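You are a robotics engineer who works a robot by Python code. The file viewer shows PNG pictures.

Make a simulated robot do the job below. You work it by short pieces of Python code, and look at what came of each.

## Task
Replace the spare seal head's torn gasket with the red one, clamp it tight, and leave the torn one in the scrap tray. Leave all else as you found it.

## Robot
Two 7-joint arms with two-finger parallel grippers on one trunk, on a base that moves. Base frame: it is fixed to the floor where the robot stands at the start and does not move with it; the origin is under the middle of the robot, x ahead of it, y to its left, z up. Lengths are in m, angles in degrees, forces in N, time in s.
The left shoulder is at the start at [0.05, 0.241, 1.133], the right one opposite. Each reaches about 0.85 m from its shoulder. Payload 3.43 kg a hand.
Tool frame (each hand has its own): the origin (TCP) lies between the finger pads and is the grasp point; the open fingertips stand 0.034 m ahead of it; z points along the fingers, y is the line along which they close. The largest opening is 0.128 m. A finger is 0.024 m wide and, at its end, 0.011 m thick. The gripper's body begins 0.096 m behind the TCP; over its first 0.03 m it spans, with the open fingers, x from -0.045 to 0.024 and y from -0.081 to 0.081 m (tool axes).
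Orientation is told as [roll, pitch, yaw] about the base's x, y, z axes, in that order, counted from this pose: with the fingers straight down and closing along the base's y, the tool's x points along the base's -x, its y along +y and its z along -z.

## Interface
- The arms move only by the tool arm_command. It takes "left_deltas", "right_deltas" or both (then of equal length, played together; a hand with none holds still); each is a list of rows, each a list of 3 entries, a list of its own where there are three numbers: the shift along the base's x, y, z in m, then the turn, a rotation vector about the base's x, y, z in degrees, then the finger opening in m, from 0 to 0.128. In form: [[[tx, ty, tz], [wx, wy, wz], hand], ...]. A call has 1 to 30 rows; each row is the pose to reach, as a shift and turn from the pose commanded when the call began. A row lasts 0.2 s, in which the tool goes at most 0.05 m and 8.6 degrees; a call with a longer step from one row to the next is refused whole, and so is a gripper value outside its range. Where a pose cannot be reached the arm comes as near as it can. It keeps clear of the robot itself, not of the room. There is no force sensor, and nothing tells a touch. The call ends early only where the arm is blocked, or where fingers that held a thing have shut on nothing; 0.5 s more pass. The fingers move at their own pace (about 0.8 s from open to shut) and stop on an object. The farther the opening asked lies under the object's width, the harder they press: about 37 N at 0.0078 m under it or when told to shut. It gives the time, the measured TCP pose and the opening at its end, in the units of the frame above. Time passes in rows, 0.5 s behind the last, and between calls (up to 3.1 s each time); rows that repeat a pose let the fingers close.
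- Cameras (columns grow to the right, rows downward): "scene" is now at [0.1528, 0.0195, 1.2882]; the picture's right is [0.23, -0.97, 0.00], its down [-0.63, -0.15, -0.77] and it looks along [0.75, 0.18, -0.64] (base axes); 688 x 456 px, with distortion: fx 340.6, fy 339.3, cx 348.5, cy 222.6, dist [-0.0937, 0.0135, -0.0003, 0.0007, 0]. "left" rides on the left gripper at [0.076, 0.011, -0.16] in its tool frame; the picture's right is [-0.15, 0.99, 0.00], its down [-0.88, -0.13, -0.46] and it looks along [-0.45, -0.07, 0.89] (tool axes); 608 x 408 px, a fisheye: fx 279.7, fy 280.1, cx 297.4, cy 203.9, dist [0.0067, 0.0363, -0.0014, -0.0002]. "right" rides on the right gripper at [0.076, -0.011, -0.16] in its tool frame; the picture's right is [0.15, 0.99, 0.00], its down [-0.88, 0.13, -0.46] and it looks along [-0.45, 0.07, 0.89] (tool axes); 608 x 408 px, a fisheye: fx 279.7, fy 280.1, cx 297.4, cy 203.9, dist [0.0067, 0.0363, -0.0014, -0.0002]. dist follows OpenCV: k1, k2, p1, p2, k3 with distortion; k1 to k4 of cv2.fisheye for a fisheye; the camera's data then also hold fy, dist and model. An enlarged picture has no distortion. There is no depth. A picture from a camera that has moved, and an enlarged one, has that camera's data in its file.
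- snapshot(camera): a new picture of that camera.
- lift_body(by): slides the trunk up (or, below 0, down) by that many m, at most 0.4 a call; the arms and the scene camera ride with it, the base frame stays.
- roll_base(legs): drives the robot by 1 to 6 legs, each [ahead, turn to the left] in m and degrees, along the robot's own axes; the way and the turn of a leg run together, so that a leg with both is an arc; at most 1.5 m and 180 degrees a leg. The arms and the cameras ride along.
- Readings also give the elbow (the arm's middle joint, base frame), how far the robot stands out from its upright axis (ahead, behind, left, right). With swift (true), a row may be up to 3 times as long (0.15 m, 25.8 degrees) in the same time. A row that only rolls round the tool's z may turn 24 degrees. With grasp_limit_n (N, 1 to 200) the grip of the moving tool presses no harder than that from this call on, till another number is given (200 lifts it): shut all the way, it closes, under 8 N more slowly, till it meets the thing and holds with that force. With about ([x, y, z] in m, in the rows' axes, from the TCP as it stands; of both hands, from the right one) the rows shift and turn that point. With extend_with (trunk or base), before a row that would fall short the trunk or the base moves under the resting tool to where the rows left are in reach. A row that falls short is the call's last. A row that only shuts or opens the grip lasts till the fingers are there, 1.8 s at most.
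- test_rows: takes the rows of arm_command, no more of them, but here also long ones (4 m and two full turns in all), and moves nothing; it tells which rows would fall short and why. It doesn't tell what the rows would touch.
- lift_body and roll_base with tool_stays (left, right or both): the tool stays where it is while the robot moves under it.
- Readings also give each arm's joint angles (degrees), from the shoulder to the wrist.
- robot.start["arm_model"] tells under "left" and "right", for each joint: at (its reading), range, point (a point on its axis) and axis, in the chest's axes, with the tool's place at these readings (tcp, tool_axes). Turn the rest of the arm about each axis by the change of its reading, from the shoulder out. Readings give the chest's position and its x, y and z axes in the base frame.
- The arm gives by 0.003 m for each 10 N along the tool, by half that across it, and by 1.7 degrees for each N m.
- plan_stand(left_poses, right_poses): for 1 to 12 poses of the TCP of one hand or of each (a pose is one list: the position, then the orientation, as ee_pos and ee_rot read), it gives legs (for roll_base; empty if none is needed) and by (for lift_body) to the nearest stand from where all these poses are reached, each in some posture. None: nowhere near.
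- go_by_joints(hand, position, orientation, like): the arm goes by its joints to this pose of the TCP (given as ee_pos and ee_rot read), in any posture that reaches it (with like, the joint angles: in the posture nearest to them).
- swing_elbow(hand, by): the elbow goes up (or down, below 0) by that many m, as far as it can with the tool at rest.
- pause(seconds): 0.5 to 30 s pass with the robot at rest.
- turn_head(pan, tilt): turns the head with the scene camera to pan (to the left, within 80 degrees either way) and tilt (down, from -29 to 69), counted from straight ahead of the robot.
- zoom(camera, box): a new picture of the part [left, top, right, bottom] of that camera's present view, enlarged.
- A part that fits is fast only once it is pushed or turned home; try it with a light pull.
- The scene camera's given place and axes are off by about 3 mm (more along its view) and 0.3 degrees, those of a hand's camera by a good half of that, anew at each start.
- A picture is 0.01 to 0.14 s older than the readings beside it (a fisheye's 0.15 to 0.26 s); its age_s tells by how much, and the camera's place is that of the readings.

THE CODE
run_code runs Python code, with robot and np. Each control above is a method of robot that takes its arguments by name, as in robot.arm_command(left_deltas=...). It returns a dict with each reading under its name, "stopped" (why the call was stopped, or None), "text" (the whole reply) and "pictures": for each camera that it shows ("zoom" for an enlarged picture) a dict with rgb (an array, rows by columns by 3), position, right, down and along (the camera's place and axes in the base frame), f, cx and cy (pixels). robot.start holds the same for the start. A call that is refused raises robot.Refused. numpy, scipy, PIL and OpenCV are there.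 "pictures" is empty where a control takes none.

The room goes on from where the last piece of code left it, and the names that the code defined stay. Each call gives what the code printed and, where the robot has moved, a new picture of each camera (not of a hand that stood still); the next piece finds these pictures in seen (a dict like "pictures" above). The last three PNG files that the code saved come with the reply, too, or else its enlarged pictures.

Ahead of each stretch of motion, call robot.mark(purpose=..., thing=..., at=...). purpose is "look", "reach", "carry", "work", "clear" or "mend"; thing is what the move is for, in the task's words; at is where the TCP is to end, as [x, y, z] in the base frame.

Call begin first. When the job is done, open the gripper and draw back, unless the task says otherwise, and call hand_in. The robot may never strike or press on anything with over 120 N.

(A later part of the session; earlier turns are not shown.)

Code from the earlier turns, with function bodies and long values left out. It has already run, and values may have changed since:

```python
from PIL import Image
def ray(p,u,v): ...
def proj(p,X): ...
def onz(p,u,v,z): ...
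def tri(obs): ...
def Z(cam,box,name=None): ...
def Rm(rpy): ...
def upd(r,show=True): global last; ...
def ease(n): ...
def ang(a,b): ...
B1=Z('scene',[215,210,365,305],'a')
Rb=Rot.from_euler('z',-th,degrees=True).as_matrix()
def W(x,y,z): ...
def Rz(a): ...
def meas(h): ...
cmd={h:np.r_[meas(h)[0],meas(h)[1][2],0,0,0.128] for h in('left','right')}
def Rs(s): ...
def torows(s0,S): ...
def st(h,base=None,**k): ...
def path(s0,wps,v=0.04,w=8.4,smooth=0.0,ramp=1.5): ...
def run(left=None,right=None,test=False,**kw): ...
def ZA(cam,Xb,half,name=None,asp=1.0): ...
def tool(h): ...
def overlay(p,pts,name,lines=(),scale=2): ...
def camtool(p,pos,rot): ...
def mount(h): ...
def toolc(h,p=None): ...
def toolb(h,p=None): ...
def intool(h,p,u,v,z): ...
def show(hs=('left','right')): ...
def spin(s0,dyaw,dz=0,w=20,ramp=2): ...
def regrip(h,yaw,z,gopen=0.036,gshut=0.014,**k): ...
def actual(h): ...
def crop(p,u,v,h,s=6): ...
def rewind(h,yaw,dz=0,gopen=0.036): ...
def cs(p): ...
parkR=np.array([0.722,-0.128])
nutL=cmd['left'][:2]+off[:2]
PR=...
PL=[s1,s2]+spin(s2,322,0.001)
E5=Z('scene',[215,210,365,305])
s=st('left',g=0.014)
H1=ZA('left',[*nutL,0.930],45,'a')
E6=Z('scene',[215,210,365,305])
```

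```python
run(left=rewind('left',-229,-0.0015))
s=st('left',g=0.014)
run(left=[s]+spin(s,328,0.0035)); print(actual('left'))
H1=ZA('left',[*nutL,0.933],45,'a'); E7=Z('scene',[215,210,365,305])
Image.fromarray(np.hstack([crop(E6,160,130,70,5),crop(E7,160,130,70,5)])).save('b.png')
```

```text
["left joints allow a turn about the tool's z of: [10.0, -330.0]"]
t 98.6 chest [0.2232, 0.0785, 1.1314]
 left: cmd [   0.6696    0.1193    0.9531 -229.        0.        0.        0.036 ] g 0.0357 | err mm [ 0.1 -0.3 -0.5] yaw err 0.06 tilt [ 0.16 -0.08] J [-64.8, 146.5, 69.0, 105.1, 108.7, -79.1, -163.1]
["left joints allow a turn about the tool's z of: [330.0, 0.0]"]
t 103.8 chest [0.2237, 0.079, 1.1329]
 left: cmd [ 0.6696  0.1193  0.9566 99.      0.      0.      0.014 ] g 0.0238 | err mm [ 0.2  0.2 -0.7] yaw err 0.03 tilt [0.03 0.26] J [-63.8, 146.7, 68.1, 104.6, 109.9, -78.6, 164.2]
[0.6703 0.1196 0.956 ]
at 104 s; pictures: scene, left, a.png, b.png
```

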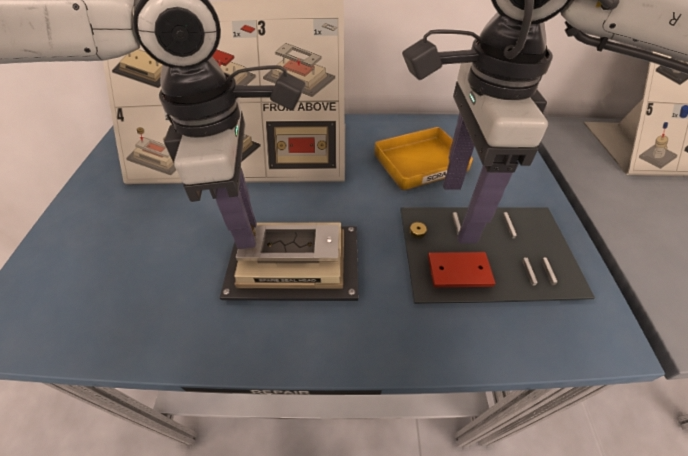

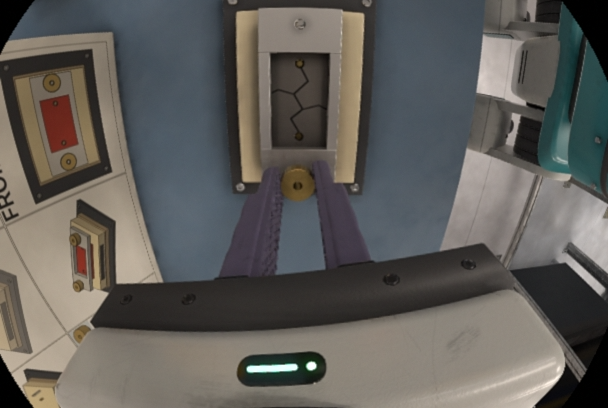

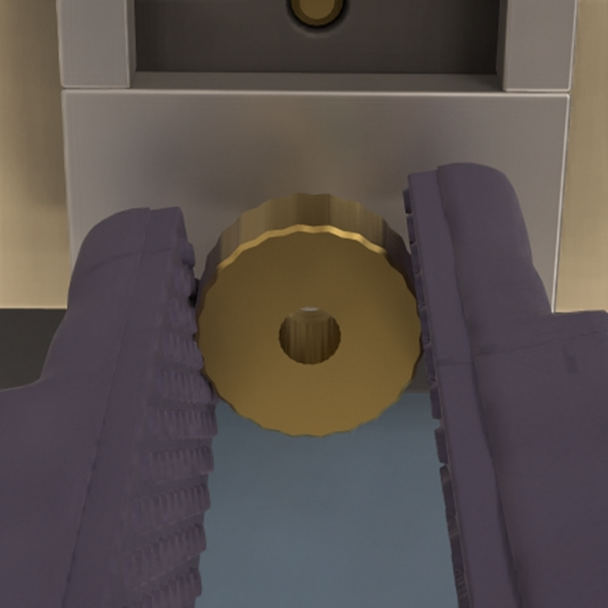

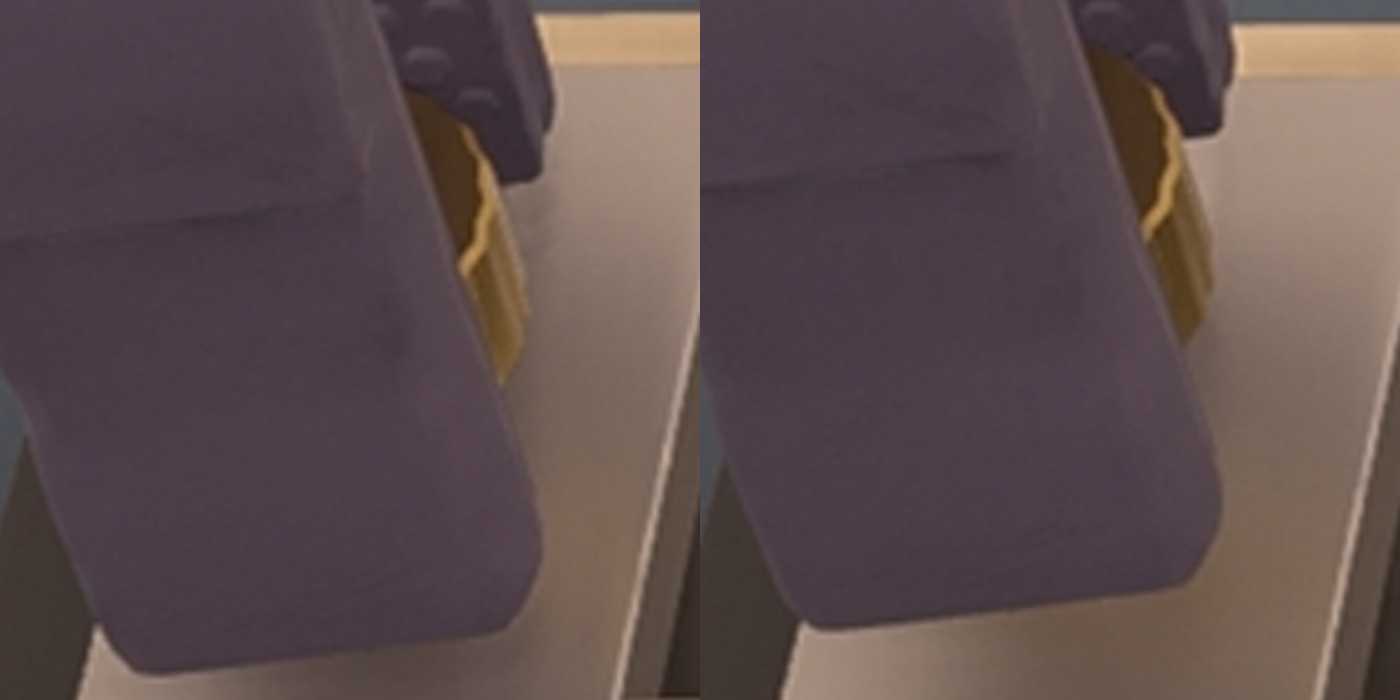

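```python
refL=dict(act=actual('left'),cmd=cmd['left'].copy(),pic=Z('left',[215,0,385,210]),nut=intool('left',H1,309.5,335,0.0215)); print(refL['nut'])
M1=Z('right',[215,85,365,215],'b'); M2=Z('right',[280,160,380,265]); M3=Z('right',[420,100,545,250])
fc=np.array([0.6704,0.0625]); fy=-89.7
PL=path(cmd['left'],[st('left',z=0.985),st('left',x=0.63,y=0.35,z=1.0,yaw=20)],v=0.03,smooth=0.6)
PR=path(cmd['right'],[st('right',x=fc[0],y=fc[1],z=0.975,yaw=fy,g=0.085)],v=0.022,ramp=4)
print(len(PL),len(PR))
robot.mark(purpose='reach',thing='clamp frame',at=W(*fc,0.94))
run(left=PL,right=PR); print(actual('right'))
N1=ZA('right',[*fc,0.912],100,'a'); N2=ZA('left',[*fc,0.912],50,'c')
```

```text
[-0.0016  0.0003  0.0215]
12 15
["left joints allow a turn about the tool's z of: [230.0, -120.0]", "right joints allow a turn about the tool's z of: [190.0, -160.0]"]
t 107.0 chest [0.2237, 0.079, 1.1333]
 left: cmd [ 0.63   0.35   1.    20.     0.     0.     0.014] g 0.0238 | err mm [ 3.  -0.6 -0.4] yaw err -0.07 tilt [0.12 0.04] J [-42.9, 110.5, 53.4, 110.1, 106.8, -92.8, 55.9]
 right: cmd [  0.6704   0.0625   0.975  -89.7      0.       0.       0.085 ] g 0.0842 | err mm [-2.  -2.7 -0.8] yaw err -0.24 tilt [0.12 0.05] J [102.0, -2.0, -90.9, 76.1, -78.1, 91.5, -11.9]
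[0.6688 0.0613 0.9744]
at 107 s; pictures: scene, right, left, b.png, a.png, c.png
```

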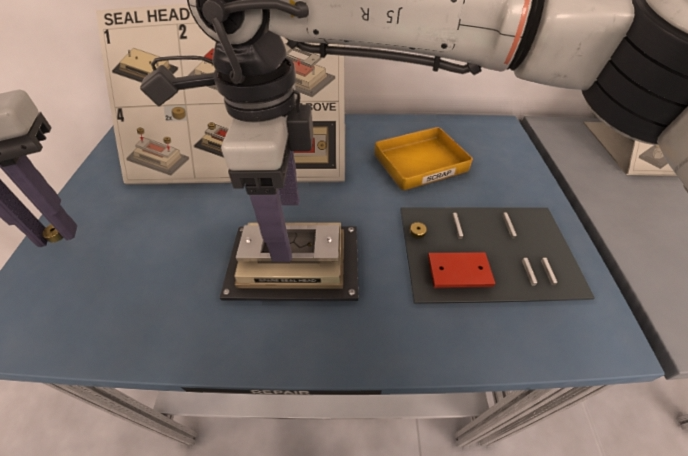

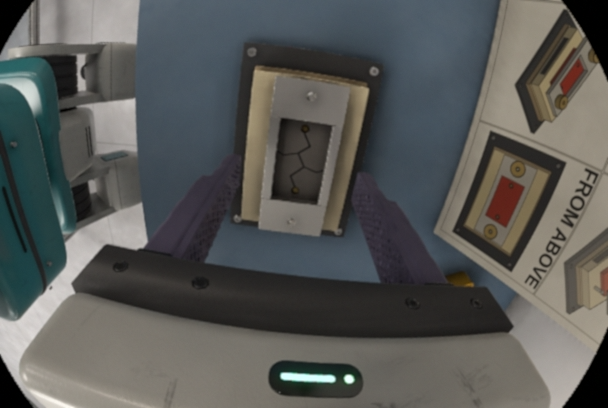

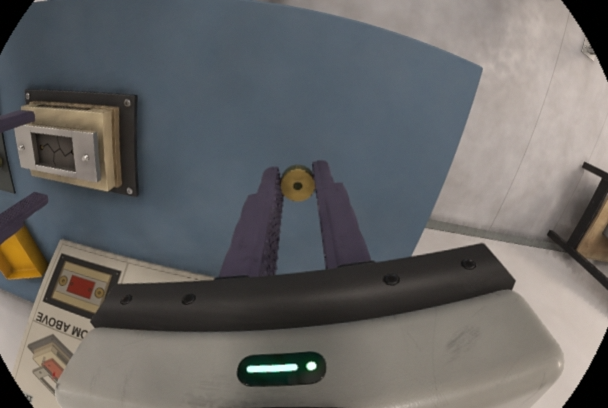

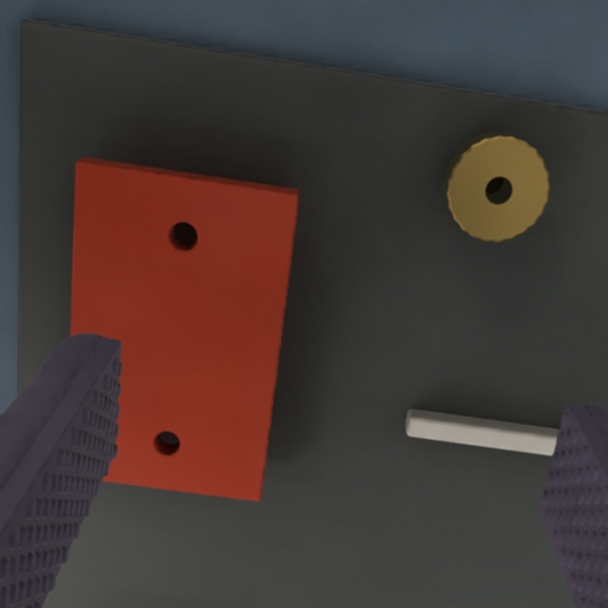

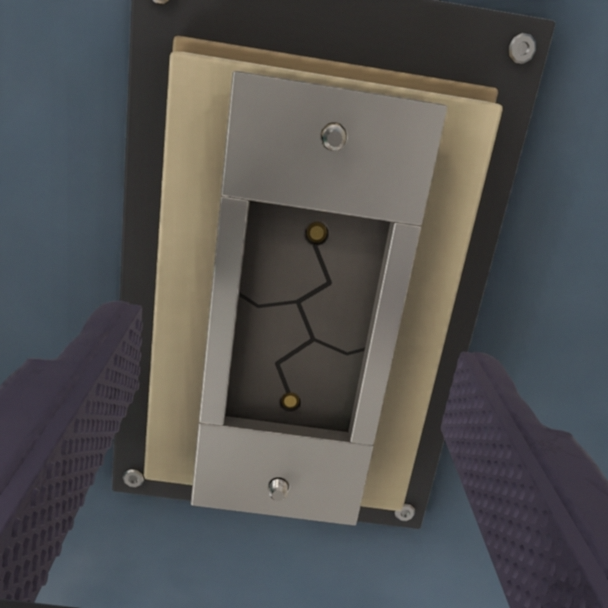

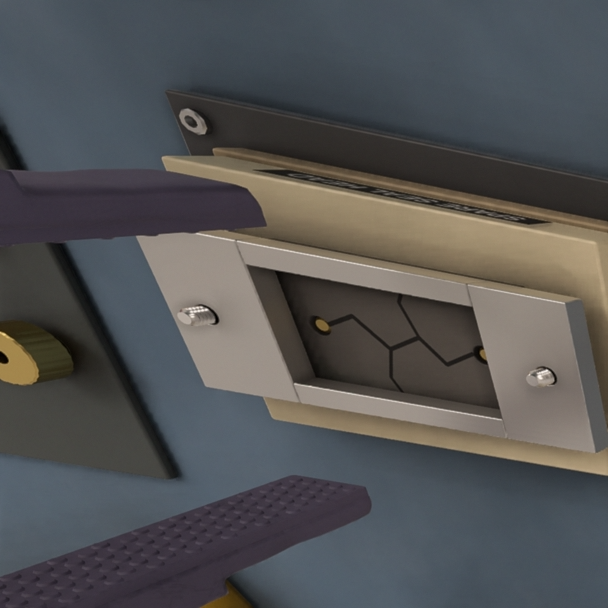

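```python
def bz(p,u,v,z): return Rb@onz(p,u,v,z)
c=np.array([bz(N1,u,v,.912) for u,v in[(234,70),(446,104),(357,524),(191,505)]]);print(c,c.mean(0))
print('size',np.linalg.norm(c[0]-c[1]),np.linalg.norm(c[2]-c[3]),np.linalg.norm(c[1]-c[2]),np.linalg.norm(c[0]-c[3]))
d=(c[0]+c[1]-c[2]-c[3]);print('yaw',np.degrees(np.arctan2(-d[0],d[1])))
print('studs',bz(N1,335,136,.918),bz(N1,277,494,.918),'pins',bz(N1,316.5,233,.904),bz(N1,290,401,.904))
print(toolb('right'))
print('red holes',bz(M1,183,236.5,.877),bz(M1,166.5,443,.877),'corners',[bz(M1,u,v,.877) for u,v in[(76,162),(299,194),(261,500)]],'nut',bz(M1,499,190,.8794))
Image.fromarray(M2['rgb']).save('a.png');Image.fromarray(M3['rgb']).save('b.png')
N3=ZA('scene',[.633,.35,.975],30,'c',.66)
```

```text
[[ 0.6412  0.1307  0.912 ]
 [ 0.6992  0.1309  0.912 ]
 [ 0.7004 -0.0066  0.912 ]
 [ 0.6415 -0.0074  0.912 ]] [0.6706 0.0619 0.912 ]
size 0.05792430106893594 0.05891290218486455 0.13748401747630398 0.13802047853054678
yaw 0.30884551872456656
studs [0.6703 0.119  0.918 ] [0.6703 0.0052 0.918 ] pins [0.6703 0.09   0.904 ] [0.6704 0.0336 0.904 ]
(array([0.6684, 0.0598, 0.9742]), array([-89.9415,   0.1177,   0.0476]))
red holes [ 0.6462 -0.1503  0.877 ] [ 0.6462 -0.2073  0.877 ] corners [array([ 0.6189, -0.1363,  0.877 ]), array([ 0.6738, -0.1358,  0.877 ]), array([ 0.6741, -0.221 ,  0.877 ])] nut [ 0.7222 -0.1273  0.8794]
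at 107 s; pictures: a.png, b.png, c.png
```

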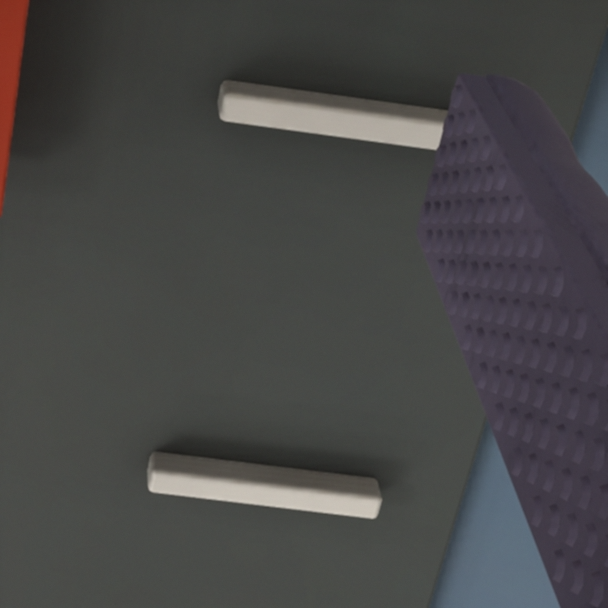

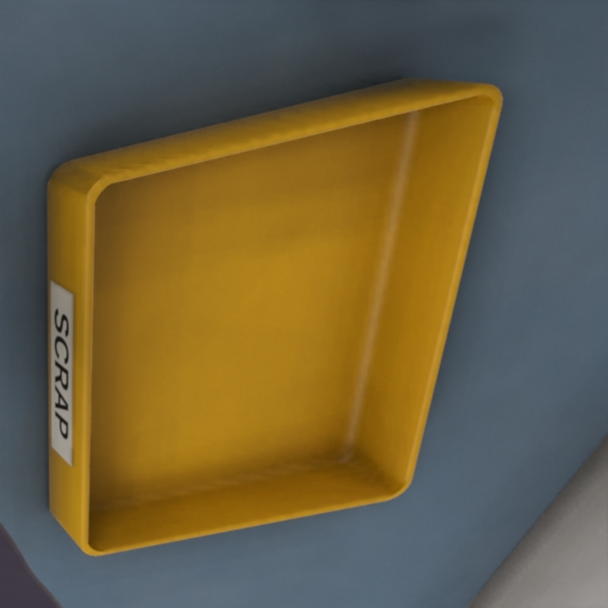

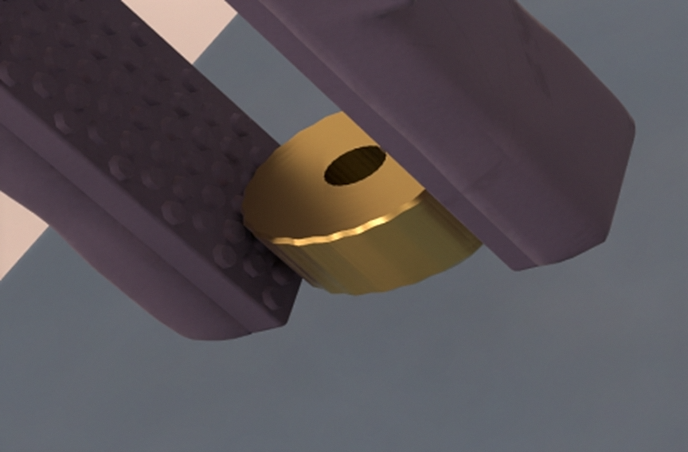

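```python
print('rails',[bz(M2,u,v,.869) for u,v in[(225,102),(440,132),(153,473),(379,499)]])
print('tray',[bz(M3,u,v,.893) for u,v in[(88,178),(507,80),(410,495),(84,559)]])
cmd['right'][:2]=[0.6692,0.0615]
P=path(cmd['right'],[st('right',x=0.6703,y=0.0622,z=0.94,g=0.076)],v=0.012,ramp=2)
run(right=P); print(actual('right'))
N1=Z('right',[200,75,400,275],'a'); N2=ZA('left',[*fc,0.912],40,'c'); N3=Z('scene',[230,208,350,287],'b')
```

```text
rails [array([ 0.7131, -0.1948,  0.869 ]), array([ 0.7549, -0.1949,  0.869 ]), array([ 0.7131, -0.2811,  0.869 ]), array([ 0.7627, -0.2808,  0.869 ])]
tray [array([ 0.8227, -0.1132,  0.893 ]), array([ 0.9327, -0.0688,  0.893 ]), array([ 0.9901, -0.2054,  0.893 ]), array([ 0.8808, -0.2514,  0.893 ])]
["right joints allow a turn about the tool's z of: [190.0, -160.0]"]
t 108.4 chest [0.2236, 0.079, 1.1333]
 right: cmd [  0.6703   0.0622   0.94   -89.7      0.       0.       0.076 ] g 0.0764 | err mm [ 0.5 -0.8 -0.9] yaw err -0.22 tilt [-0.06 -0.14] J [98.9, -2.1, -93.3, 77.0, -80.6, 88.4, -11.4]
[0.6704 0.0623 0.9386]
at 108 s; pictures: scene, right, a.png, c.png, b.png
```

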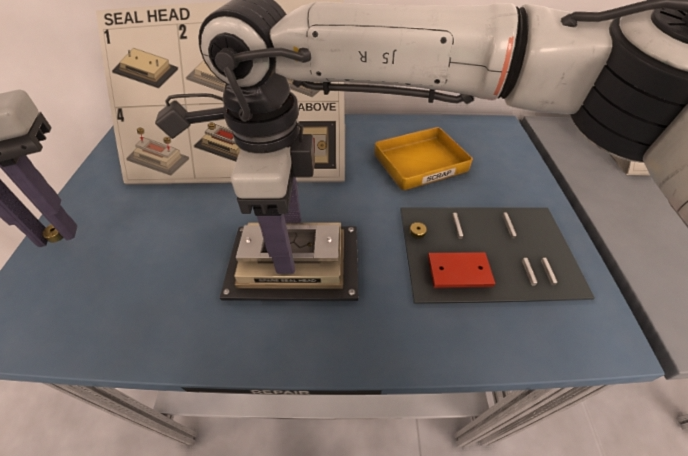

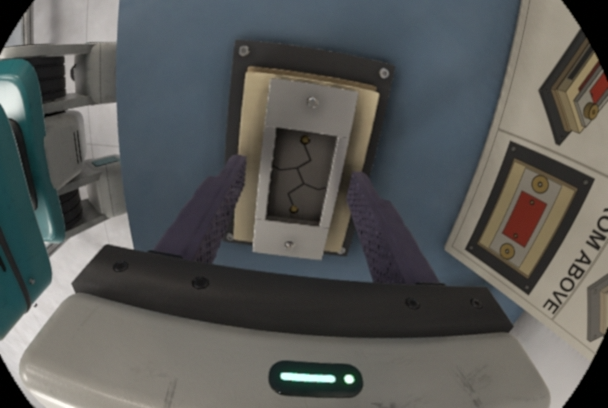

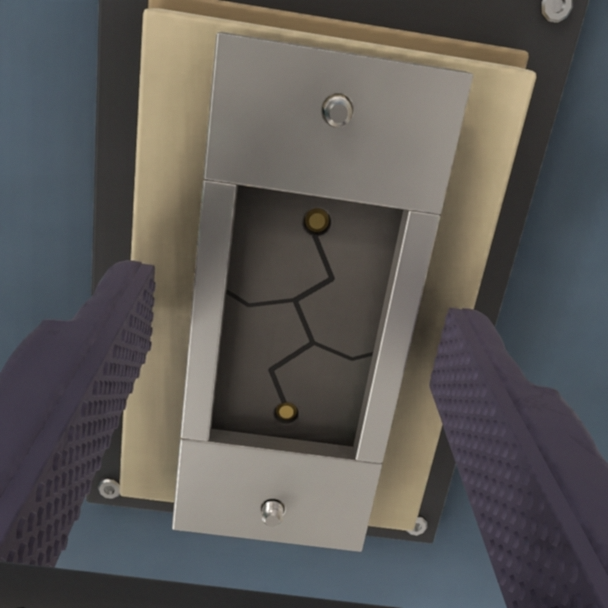

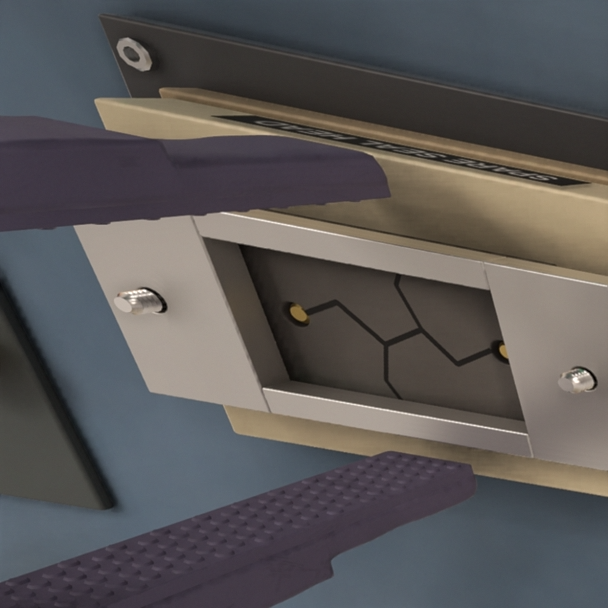

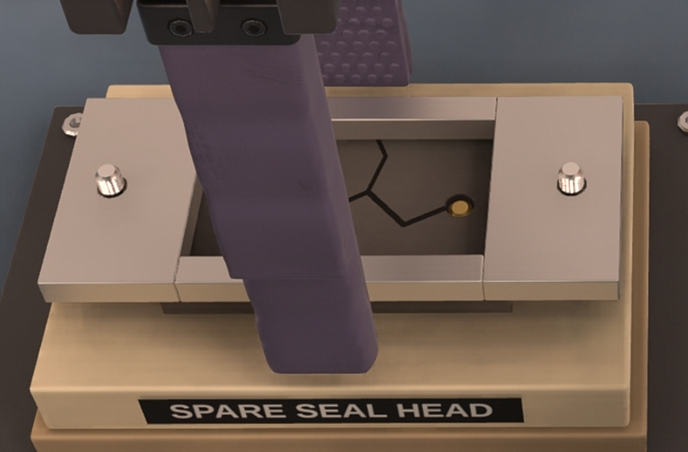

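```python
run(right=[st('right',g=0.046)])
refF=dict(act=actual('right'),cmd=cmd['right'].copy(),pic=Z('right',[200,75,400,275]),sc=Z('scene',[230,208,350,287]),lf=ZA('left',[*fc,0.912],40)); print(refF['act'])
restF=np.array([0.738,-0.238])
robot.mark(purpose='carry',thing='clamp frame',at=W(*restF,0.9026))
run(right=path(cmd['right'],[st('right',z=0.962)],v=0.007,ramp=1.5)); print(actual('right'))
N1=Z('right',[200,75,400,275],'a'); N2=ZA('left',[*fc,0.915],50,'c'); N3=Z('scene',[230,200,350,279],'b')
refF['up']=dict(act=actual('right'),pic=N1,sc=N3,lf=N2)
```

```text
["right joints allow a turn about the tool's z of: [190.0, -160.0]"]
t 109.2 chest [0.2237, 0.079, 1.1333]
 right: cmd [  0.6703   0.0622   0.94   -89.7      0.       0.       0.046 ] g 0.057 | err mm [ 0.6 -0.8 -1. ] yaw err -0.23 tilt [-0.06 -0.19] J [98.9, -2.1, -93.4, 77.0, -80.7, 88.4, -11.4]
[0.6705 0.0623 0.9384]
["right joints allow a turn about the tool's z of: [190.0, -160.0]"]
t 110.5 chest [0.2237, 0.079, 1.1333]
 right: cmd [  0.6703   0.0622   0.962  -89.7      0.       0.       0.046 ] g 0.057 | err mm [ 0.9 -0.6 -0.9] yaw err -0.29 tilt [-0.02 -0.07] J [100.8, -2.3, -91.7, 75.9, -79.1, 90.5, -12.0]
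[0.6717 0.0629 0.9605]
at 111 s; pictures: scene, right, a.png, c.png, b.png
```

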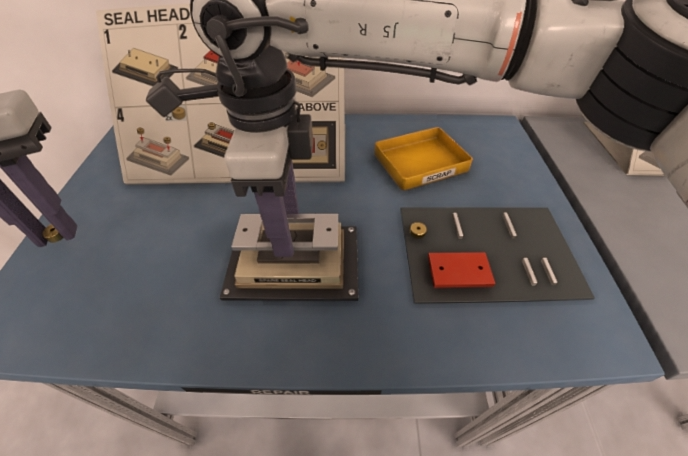

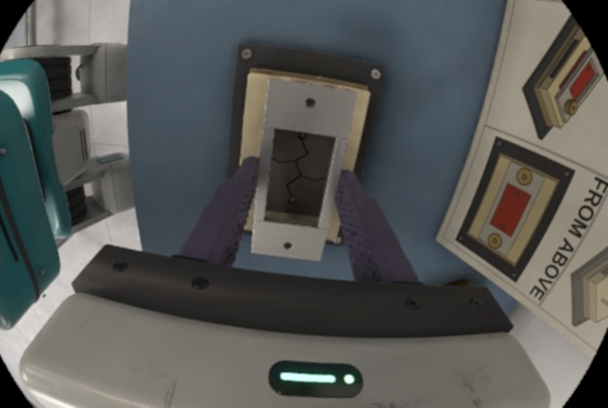

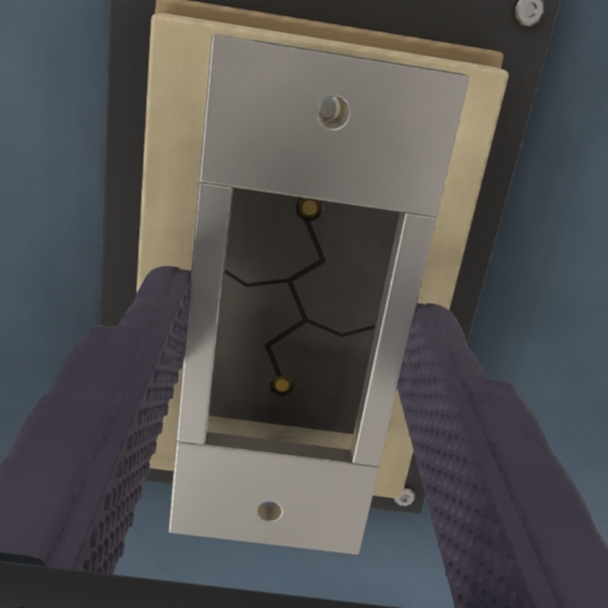

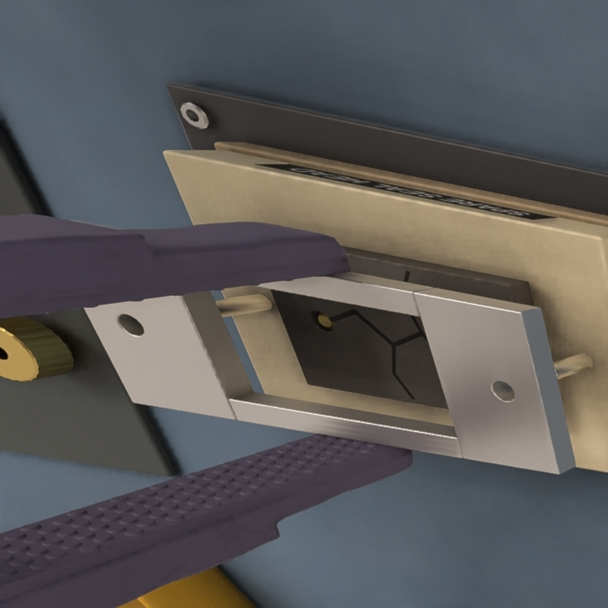

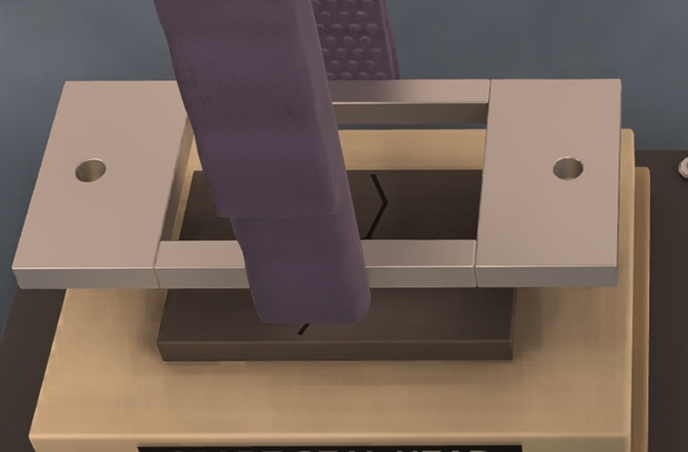

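```python
P=path(cmd['right'],[st('right',dy=-0.03,dx=.005,z=0.975),st('right',x=restF[0],y=restF[1]+0.02,z=0.965),st('right',x=restF[0],y=restF[1],z=0.935),st('right',x=restF[0],y=restF[1],z=0.913)],v=0.03,smooth=0.6,ramp=2)
P+=path(P[-1],[st(None,base=P[-1],z=0.903)],v=0.004,ramp=1)
run(right=P); print(actual('right'))
N1=Z('right',[200,75,400,275],'a'); N2=ZA('left',[*restF,0.875],30,'c'); N3=ZA('scene',[*restF,0.875],60,'b',.66)
```

```text
["right joints allow a turn about the tool's z of: [210.0, -130.0]"]
t 114.3 chest [0.2231, 0.0771, 1.1335]
 right: cmd [  0.738  -0.238   0.903 -89.7     0.      0.      0.046] g 0.057 | err mm [0.2 0.1 2.7] yaw err -0.2 tilt [ 0.01 -0.19] J [95.9, 42.1, -96.8, 91.8, -85.8, 87.0, -40.8]
[ 0.7383 -0.2374  0.9062]
Traceback (most recent call last):
  File "code43", line 5, in <module>
    N1=Z('right',[200,75,400,275],'a'); N2=ZA('left',[*restF,0.875],30,'c'); N3=ZA('scene',[*restF,0.875],60,'b',.66)
                                           ~~^^^^^^^^^^^^^^^^^^^^^^^^^^^^^^
  File "code13", line 9, in ZA
    return Z(cam,[max(0,u-half),max(0,v-half*asp),min(Wd,u+half),min(H,v+half*asp)],name)
  File "code3", line 31, in Z
    z=robot.zoom(camera=cam,box=[int(b) for b in box])['pictures']['zoom']
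      ~~~~~~~~~~^^^^^^^^^^^^^^^^^^^^^^^^^^^^^^^^^^^^^^
Refused: -7 is not a number from 0 to 608
at 114 s; pictures: scene, right, a.png
```

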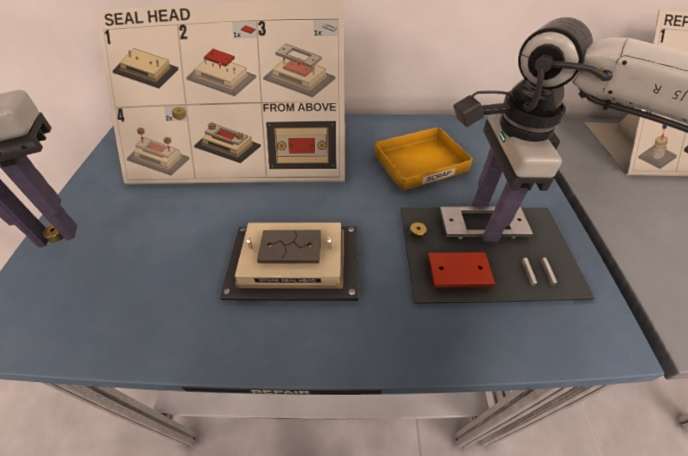

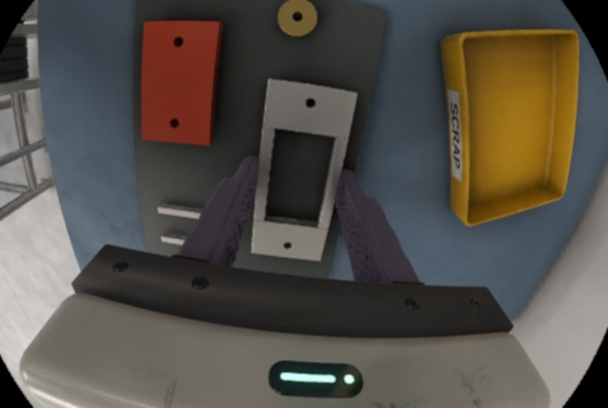

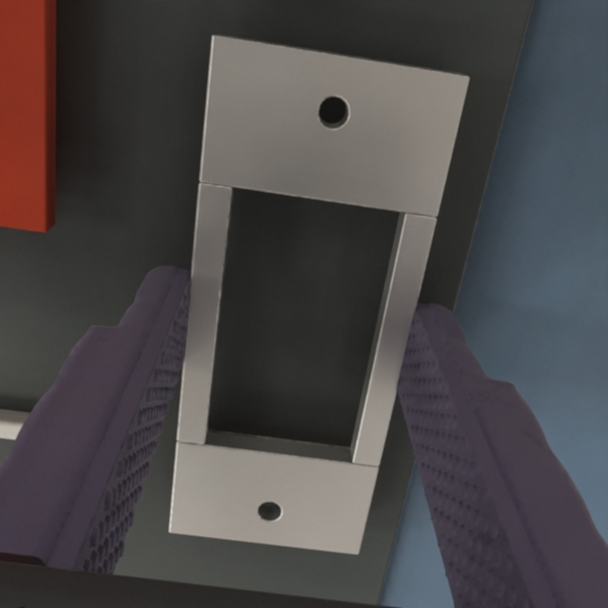

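```python
N3=ZA('scene',[*restF,0.875],60,'b',.66); O1=Z('scene',[230,208,350,287],'a'); O2=ZA('left',[*fc,0.905],45,'c')
M4=Z('right',[120,0,330,160]); M5=Z('right',[430,20,590,235])
restF_act=actual('right')
```

```text
at 114 s; pictures: b.png, a.png, c.png
```

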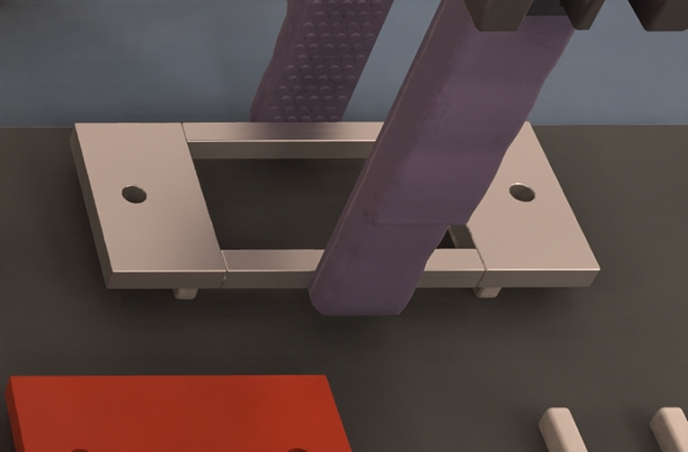

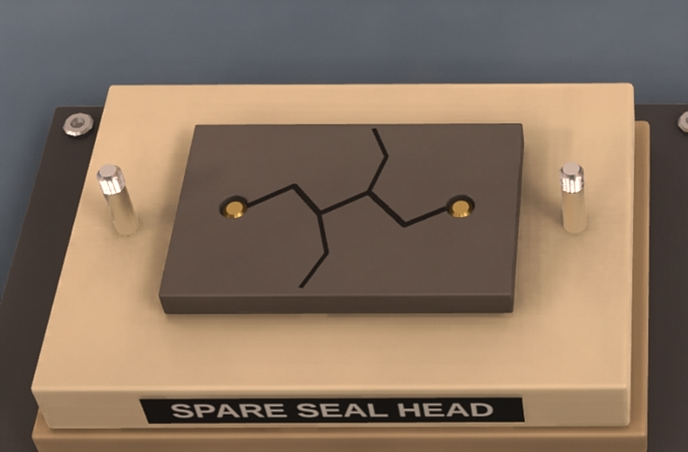

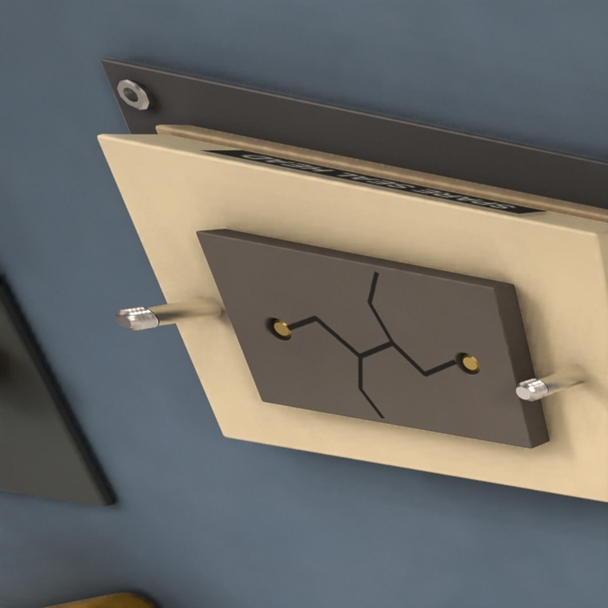

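```python
r1=st('right',z=0.9055); r2=st(None,base=r1,g=0.076)
robot.mark(purpose='clear',thing='clamp frame',at=W(*restF,0.9055))
run(right=[r1,r2])
gc=np.array([0.6703,0.0622])
robot.mark(purpose='reach',thing='torn gasket',at=W(*gc,0.933))
P=path(r2,[st(None,base=r2,z=0.945),st(None,base=r2,x=0.715,y=-0.14,z=0.975),st(None,base=r2,x=gc[0],y=gc[1],z=0.975),st(None,base=r2,x=gc[0],y=gc[1],z=0.942)],v=0.033,smooth=0.5,ramp=2)
P+=path(P[-1],[st(None,base=P[-1],z=0.9338)],v=0.005,ramp=1)
run(right=P); print(actual('right'))
N1=Z('right',[200,75,400,275],'a'); N2=ZA('left',[*fc,0.905],45,'c'); N3=Z('scene',[230,208,350,287],'b')
```

```text
["right joints allow a turn about the tool's z of: [210.0, -130.0]"]
t 115.4 chest [0.2244, 0.0768, 1.1339]
 right: cmd [  0.738   -0.238    0.9055 -89.7      0.       0.       0.076 ] g 0.0761 | err mm [-0.9 -0.  -0.9] yaw err -0.17 tilt [ 0.02 -0.15] J [95.9, 42.3, -96.8, 92.2, -85.9, 86.9, -40.6]
["right joints allow a turn about the tool's z of: [190.0, -160.0]"]
t 119.1 chest [0.2245, 0.0768, 1.1338]
 right: cmd [  0.6703   0.0622   0.9338 -89.7      0.       0.       0.076 ] g 0.0761 | err mm [ 0.2 -1.3  0.5] yaw err -0.15 tilt [-0.04 -0.19] J [98.5, -2.0, -93.8, 77.2, -81.0, 87.9, -11.4]
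[0.6706 0.0625 0.9342]
at 119 s; pictures: scene, right, a.png, c.png, b.png
```

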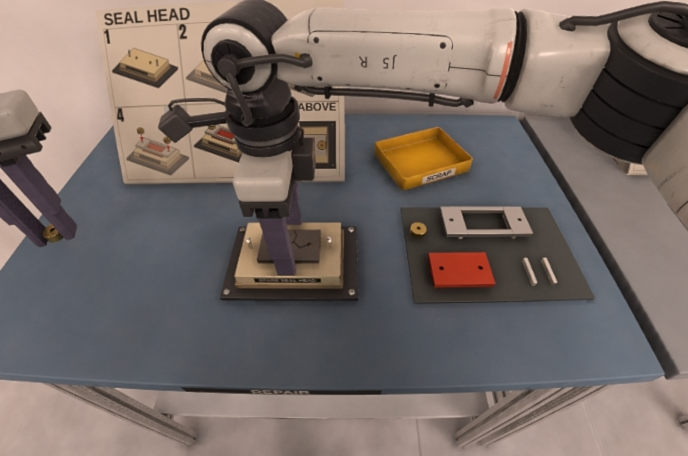

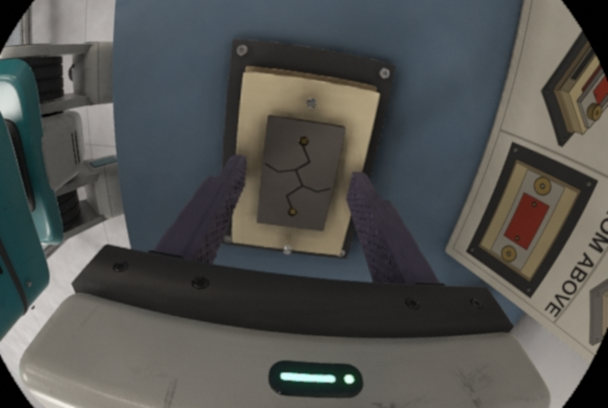

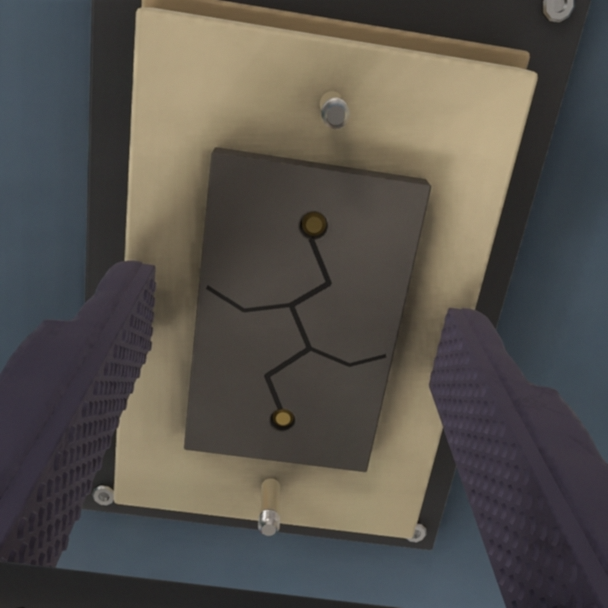

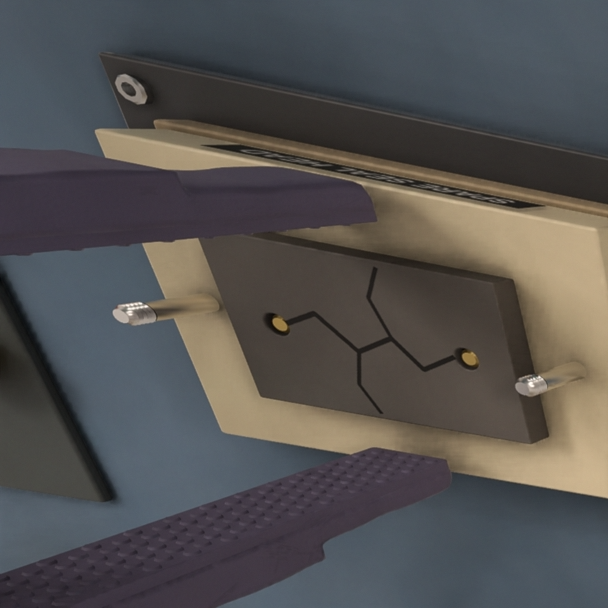

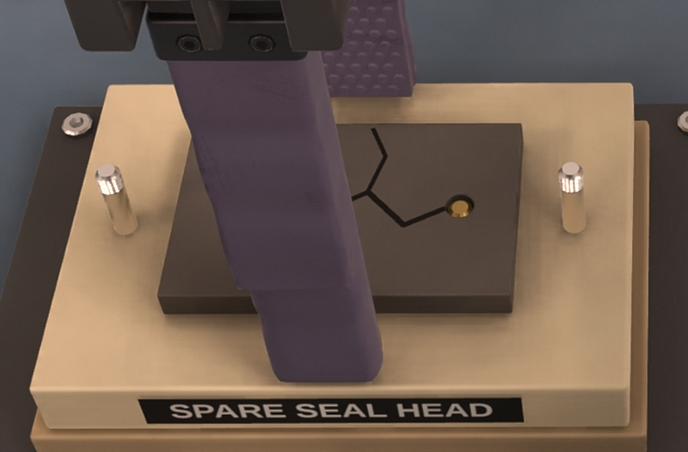

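```python
s1=st('right',dz=-0.001,g=0.068); s2=st(None,base=s1,g=0.044)
run(right=[s1,s2])
refG=dict(act=actual('right'),cmd=cmd['right'].copy(),pic=Z('right',[200,75,400,275]),sc=Z('scene',[230,208,350,287]),lf=ZA('left',[*fc,0.905],45)); print(refG['act'])
robot.mark(purpose='carry',thing='torn gasket',at=W(0.905,-0.16,0.906))
run(right=path(cmd['right'],[st('right',z=0.948)],v=0.007,ramp=1.5)); print(actual('right'))
N1=Z('right',[200,75,400,275],'a'); N2=ZA('left',[*fc,0.905],45); N3=Z('scene',[230,208,350,287],'b')
refG['up']=dict(act=actual('right'),pic=N1,sc=N3,lf=N2)
Image.fromarray(M5['rgb']).save('c.png')
```

```text
["right joints allow a turn about the tool's z of: [190.0, -160.0]"]
t 119.9 chest [0.2245, 0.0768, 1.1338]
 right: cmd [  0.6703   0.0622   0.9328 -89.7      0.       0.       0.044 ] g 0.0528 | err mm [ 0.5  0.  -0.9] yaw err -0.25 tilt [ 0.05 -0.17] J [98.4, -2.0, -93.8, 77.2, -81.0, 87.8, -11.4]
[0.6705 0.063  0.9325]
["right joints allow a turn about the tool's z of: [190.0, -160.0]"]
t 121.0 chest [0.2245, 0.0768, 1.1338]
 right: cmd [  0.6703   0.0622   0.948  -89.7      0.       0.       0.044 ] g 0.0528 | err mm [-0.4  0.7 -0.1] yaw err -0.21 tilt [-0.08 -0.18] J [99.7, -2.1, -92.7, 76.9, -80.0, 89.2, -11.4]
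[0.6699 0.0631 0.9478]
at 121 s; pictures: scene, right, a.png, b.png, c.png
```

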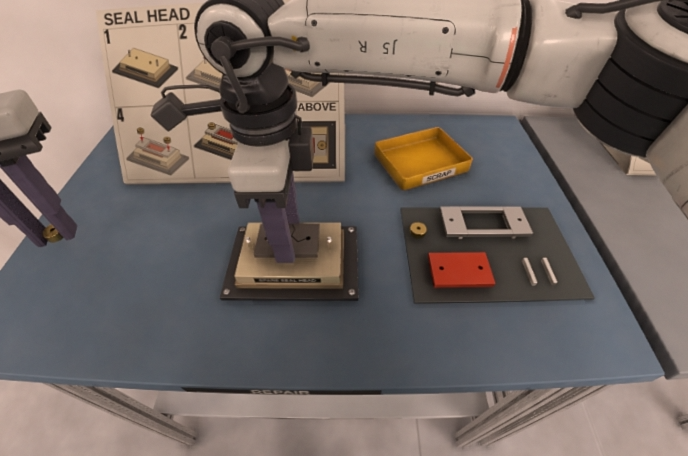

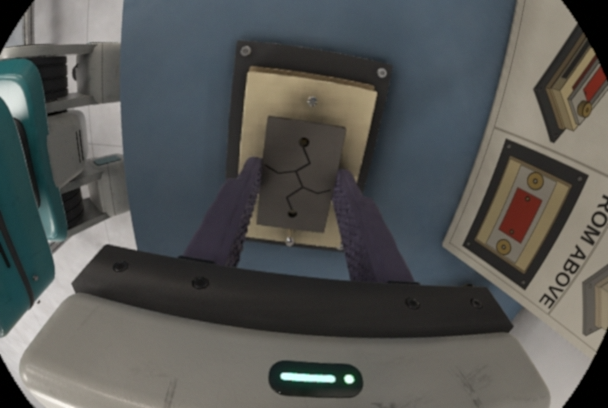

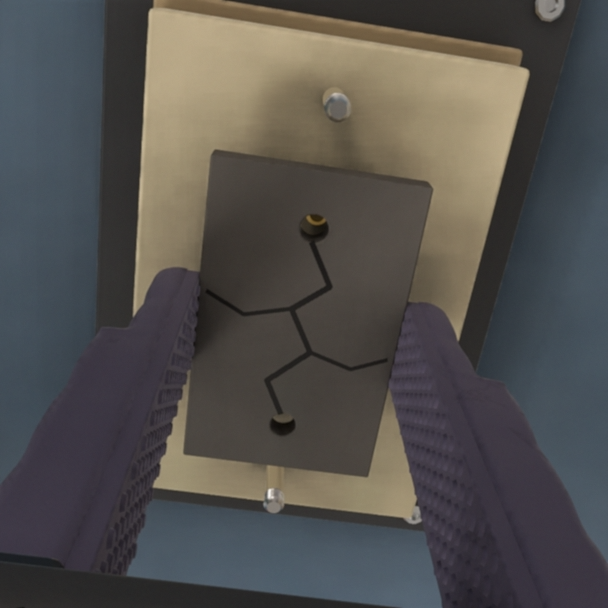

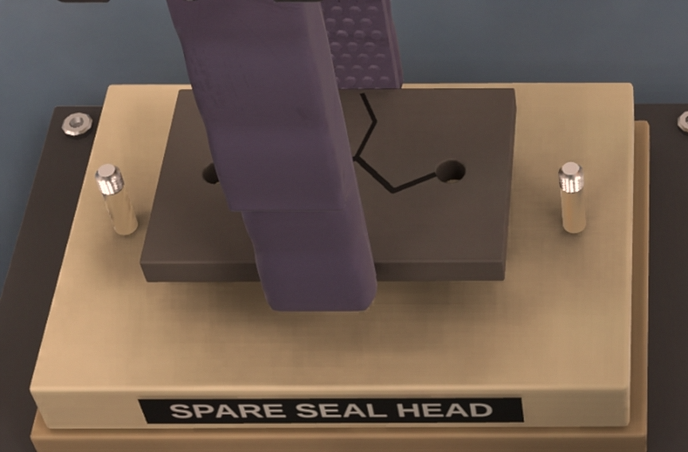

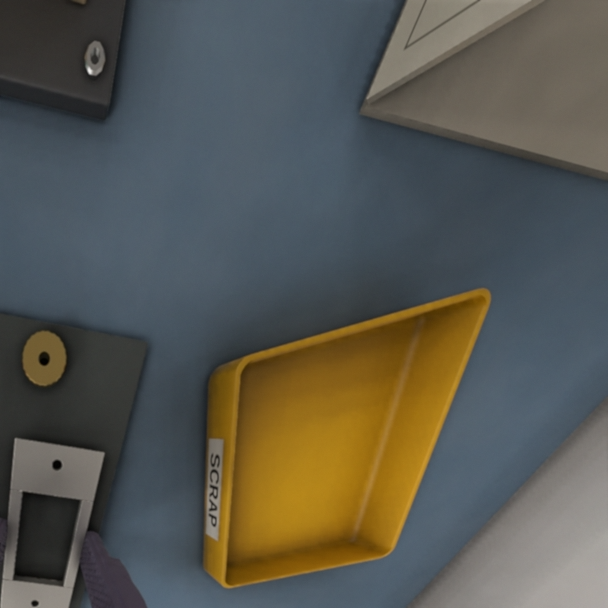

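```python
T1=cs(Z('scene',[365,118,485,197],'a'))
cor=[]
for a,b in zip([(88,178),(507,80),(410,495),(84,559)],[(239,358),(496,286),(392,556),(223,589)]):
    X,e=tri([(M3,*a),(M5,*b)]); cor.append(Rb@X); print(Rb@X,e,proj(T1,X))
print(np.mean(cor,0),'card',bz(M5,362,110,.862))
tc=np.array([0.9066,-0.16])+0.008*np.array([.3875,-.922])
s0=cmd['right'].copy()
top=st('right',x=tc[0]-0.001,y=tc[1],z=0.965,yaw=-67.2,tx=3.1,ty=-7.4)
P=path(s0,[st('right',z=0.98),st('right',x=0.76,y=-0.15,z=0.98,yaw=-77),top,st(None,base=top,z=0.94)],v=0.03,smooth=0.6,ramp=2)
print(len(P)); run(right=P+[st(None,base=top,z=0.904)],test=True)
```

```text
[ 0.8233 -0.1133  0.8924] [0.0003, 0.0003] [[219.6931 347.7948]]
[ 0.9328 -0.0688  0.8926] [0.0002, 0.0002] [[ 56.6304 139.6323]]
[ 0.9907 -0.2055  0.8925] [0.0001, 0.0001] [[421.6175  47.9531]]
[ 0.8759 -0.2475  0.8986] [0.0003, 0.0003] [[619.3743 226.5692]]
[ 0.9057 -0.1588  0.894 ] card [ 0.8527 -0.0099  0.862 ]
17
every row is in reach
at 121 s; pictures: scene, a.png
```

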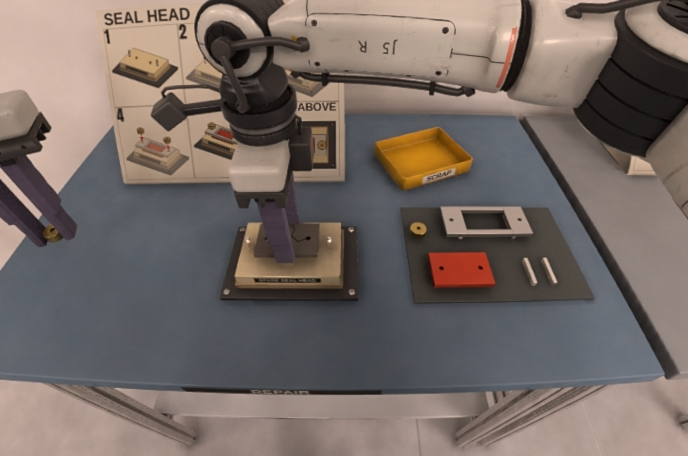

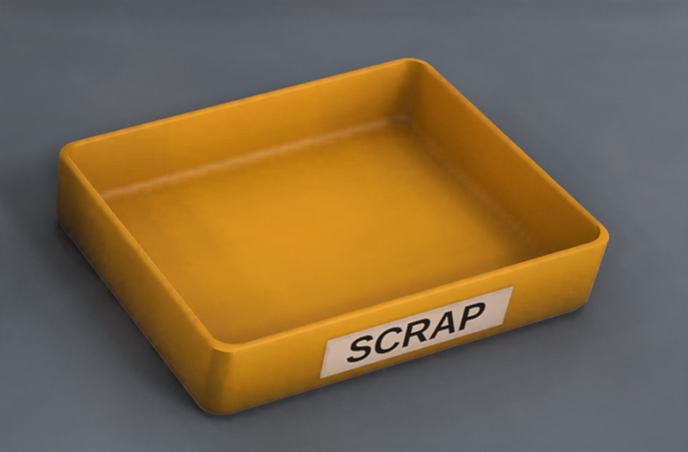

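```python
P=path(s0,[st('right',z=0.98),st('right',x=0.76,y=-0.15,z=0.98,yaw=-77),top,st(None,base=top,z=0.918)],v=0.028,smooth=0.6,ramp=2)
P+=path(P[-1],[st(None,base=top,z=0.905)],v=0.006,ramp=1)
run(right=P); print(actual('right'))
N1=Z('right',[170,50,430,290],'a'); N3=Z('scene',[365,118,485,197],'b'); O3=Z('scene',[230,208,350,287],'c')
```

```text
["right joints allow a turn about the tool's z of: [260.0, -80.0]"]
t 125.7 chest [0.2229, 0.0762, 1.1329]
 right: cmd [  0.9087  -0.1674   0.905  -67.2      3.1     -7.4      0.044 ] g 0.0528 | err mm [ 0.2 -1.2 -1. ] yaw err 0.04 tilt [ 2.88 -7.34] J [91.3, 7.6, -92.6, 30.9, -87.5, 82.0, -89.4]
[ 0.9093 -0.1679  0.9039]
at 126 s; pictures: scene, right, a.png, b.png, c.png
```

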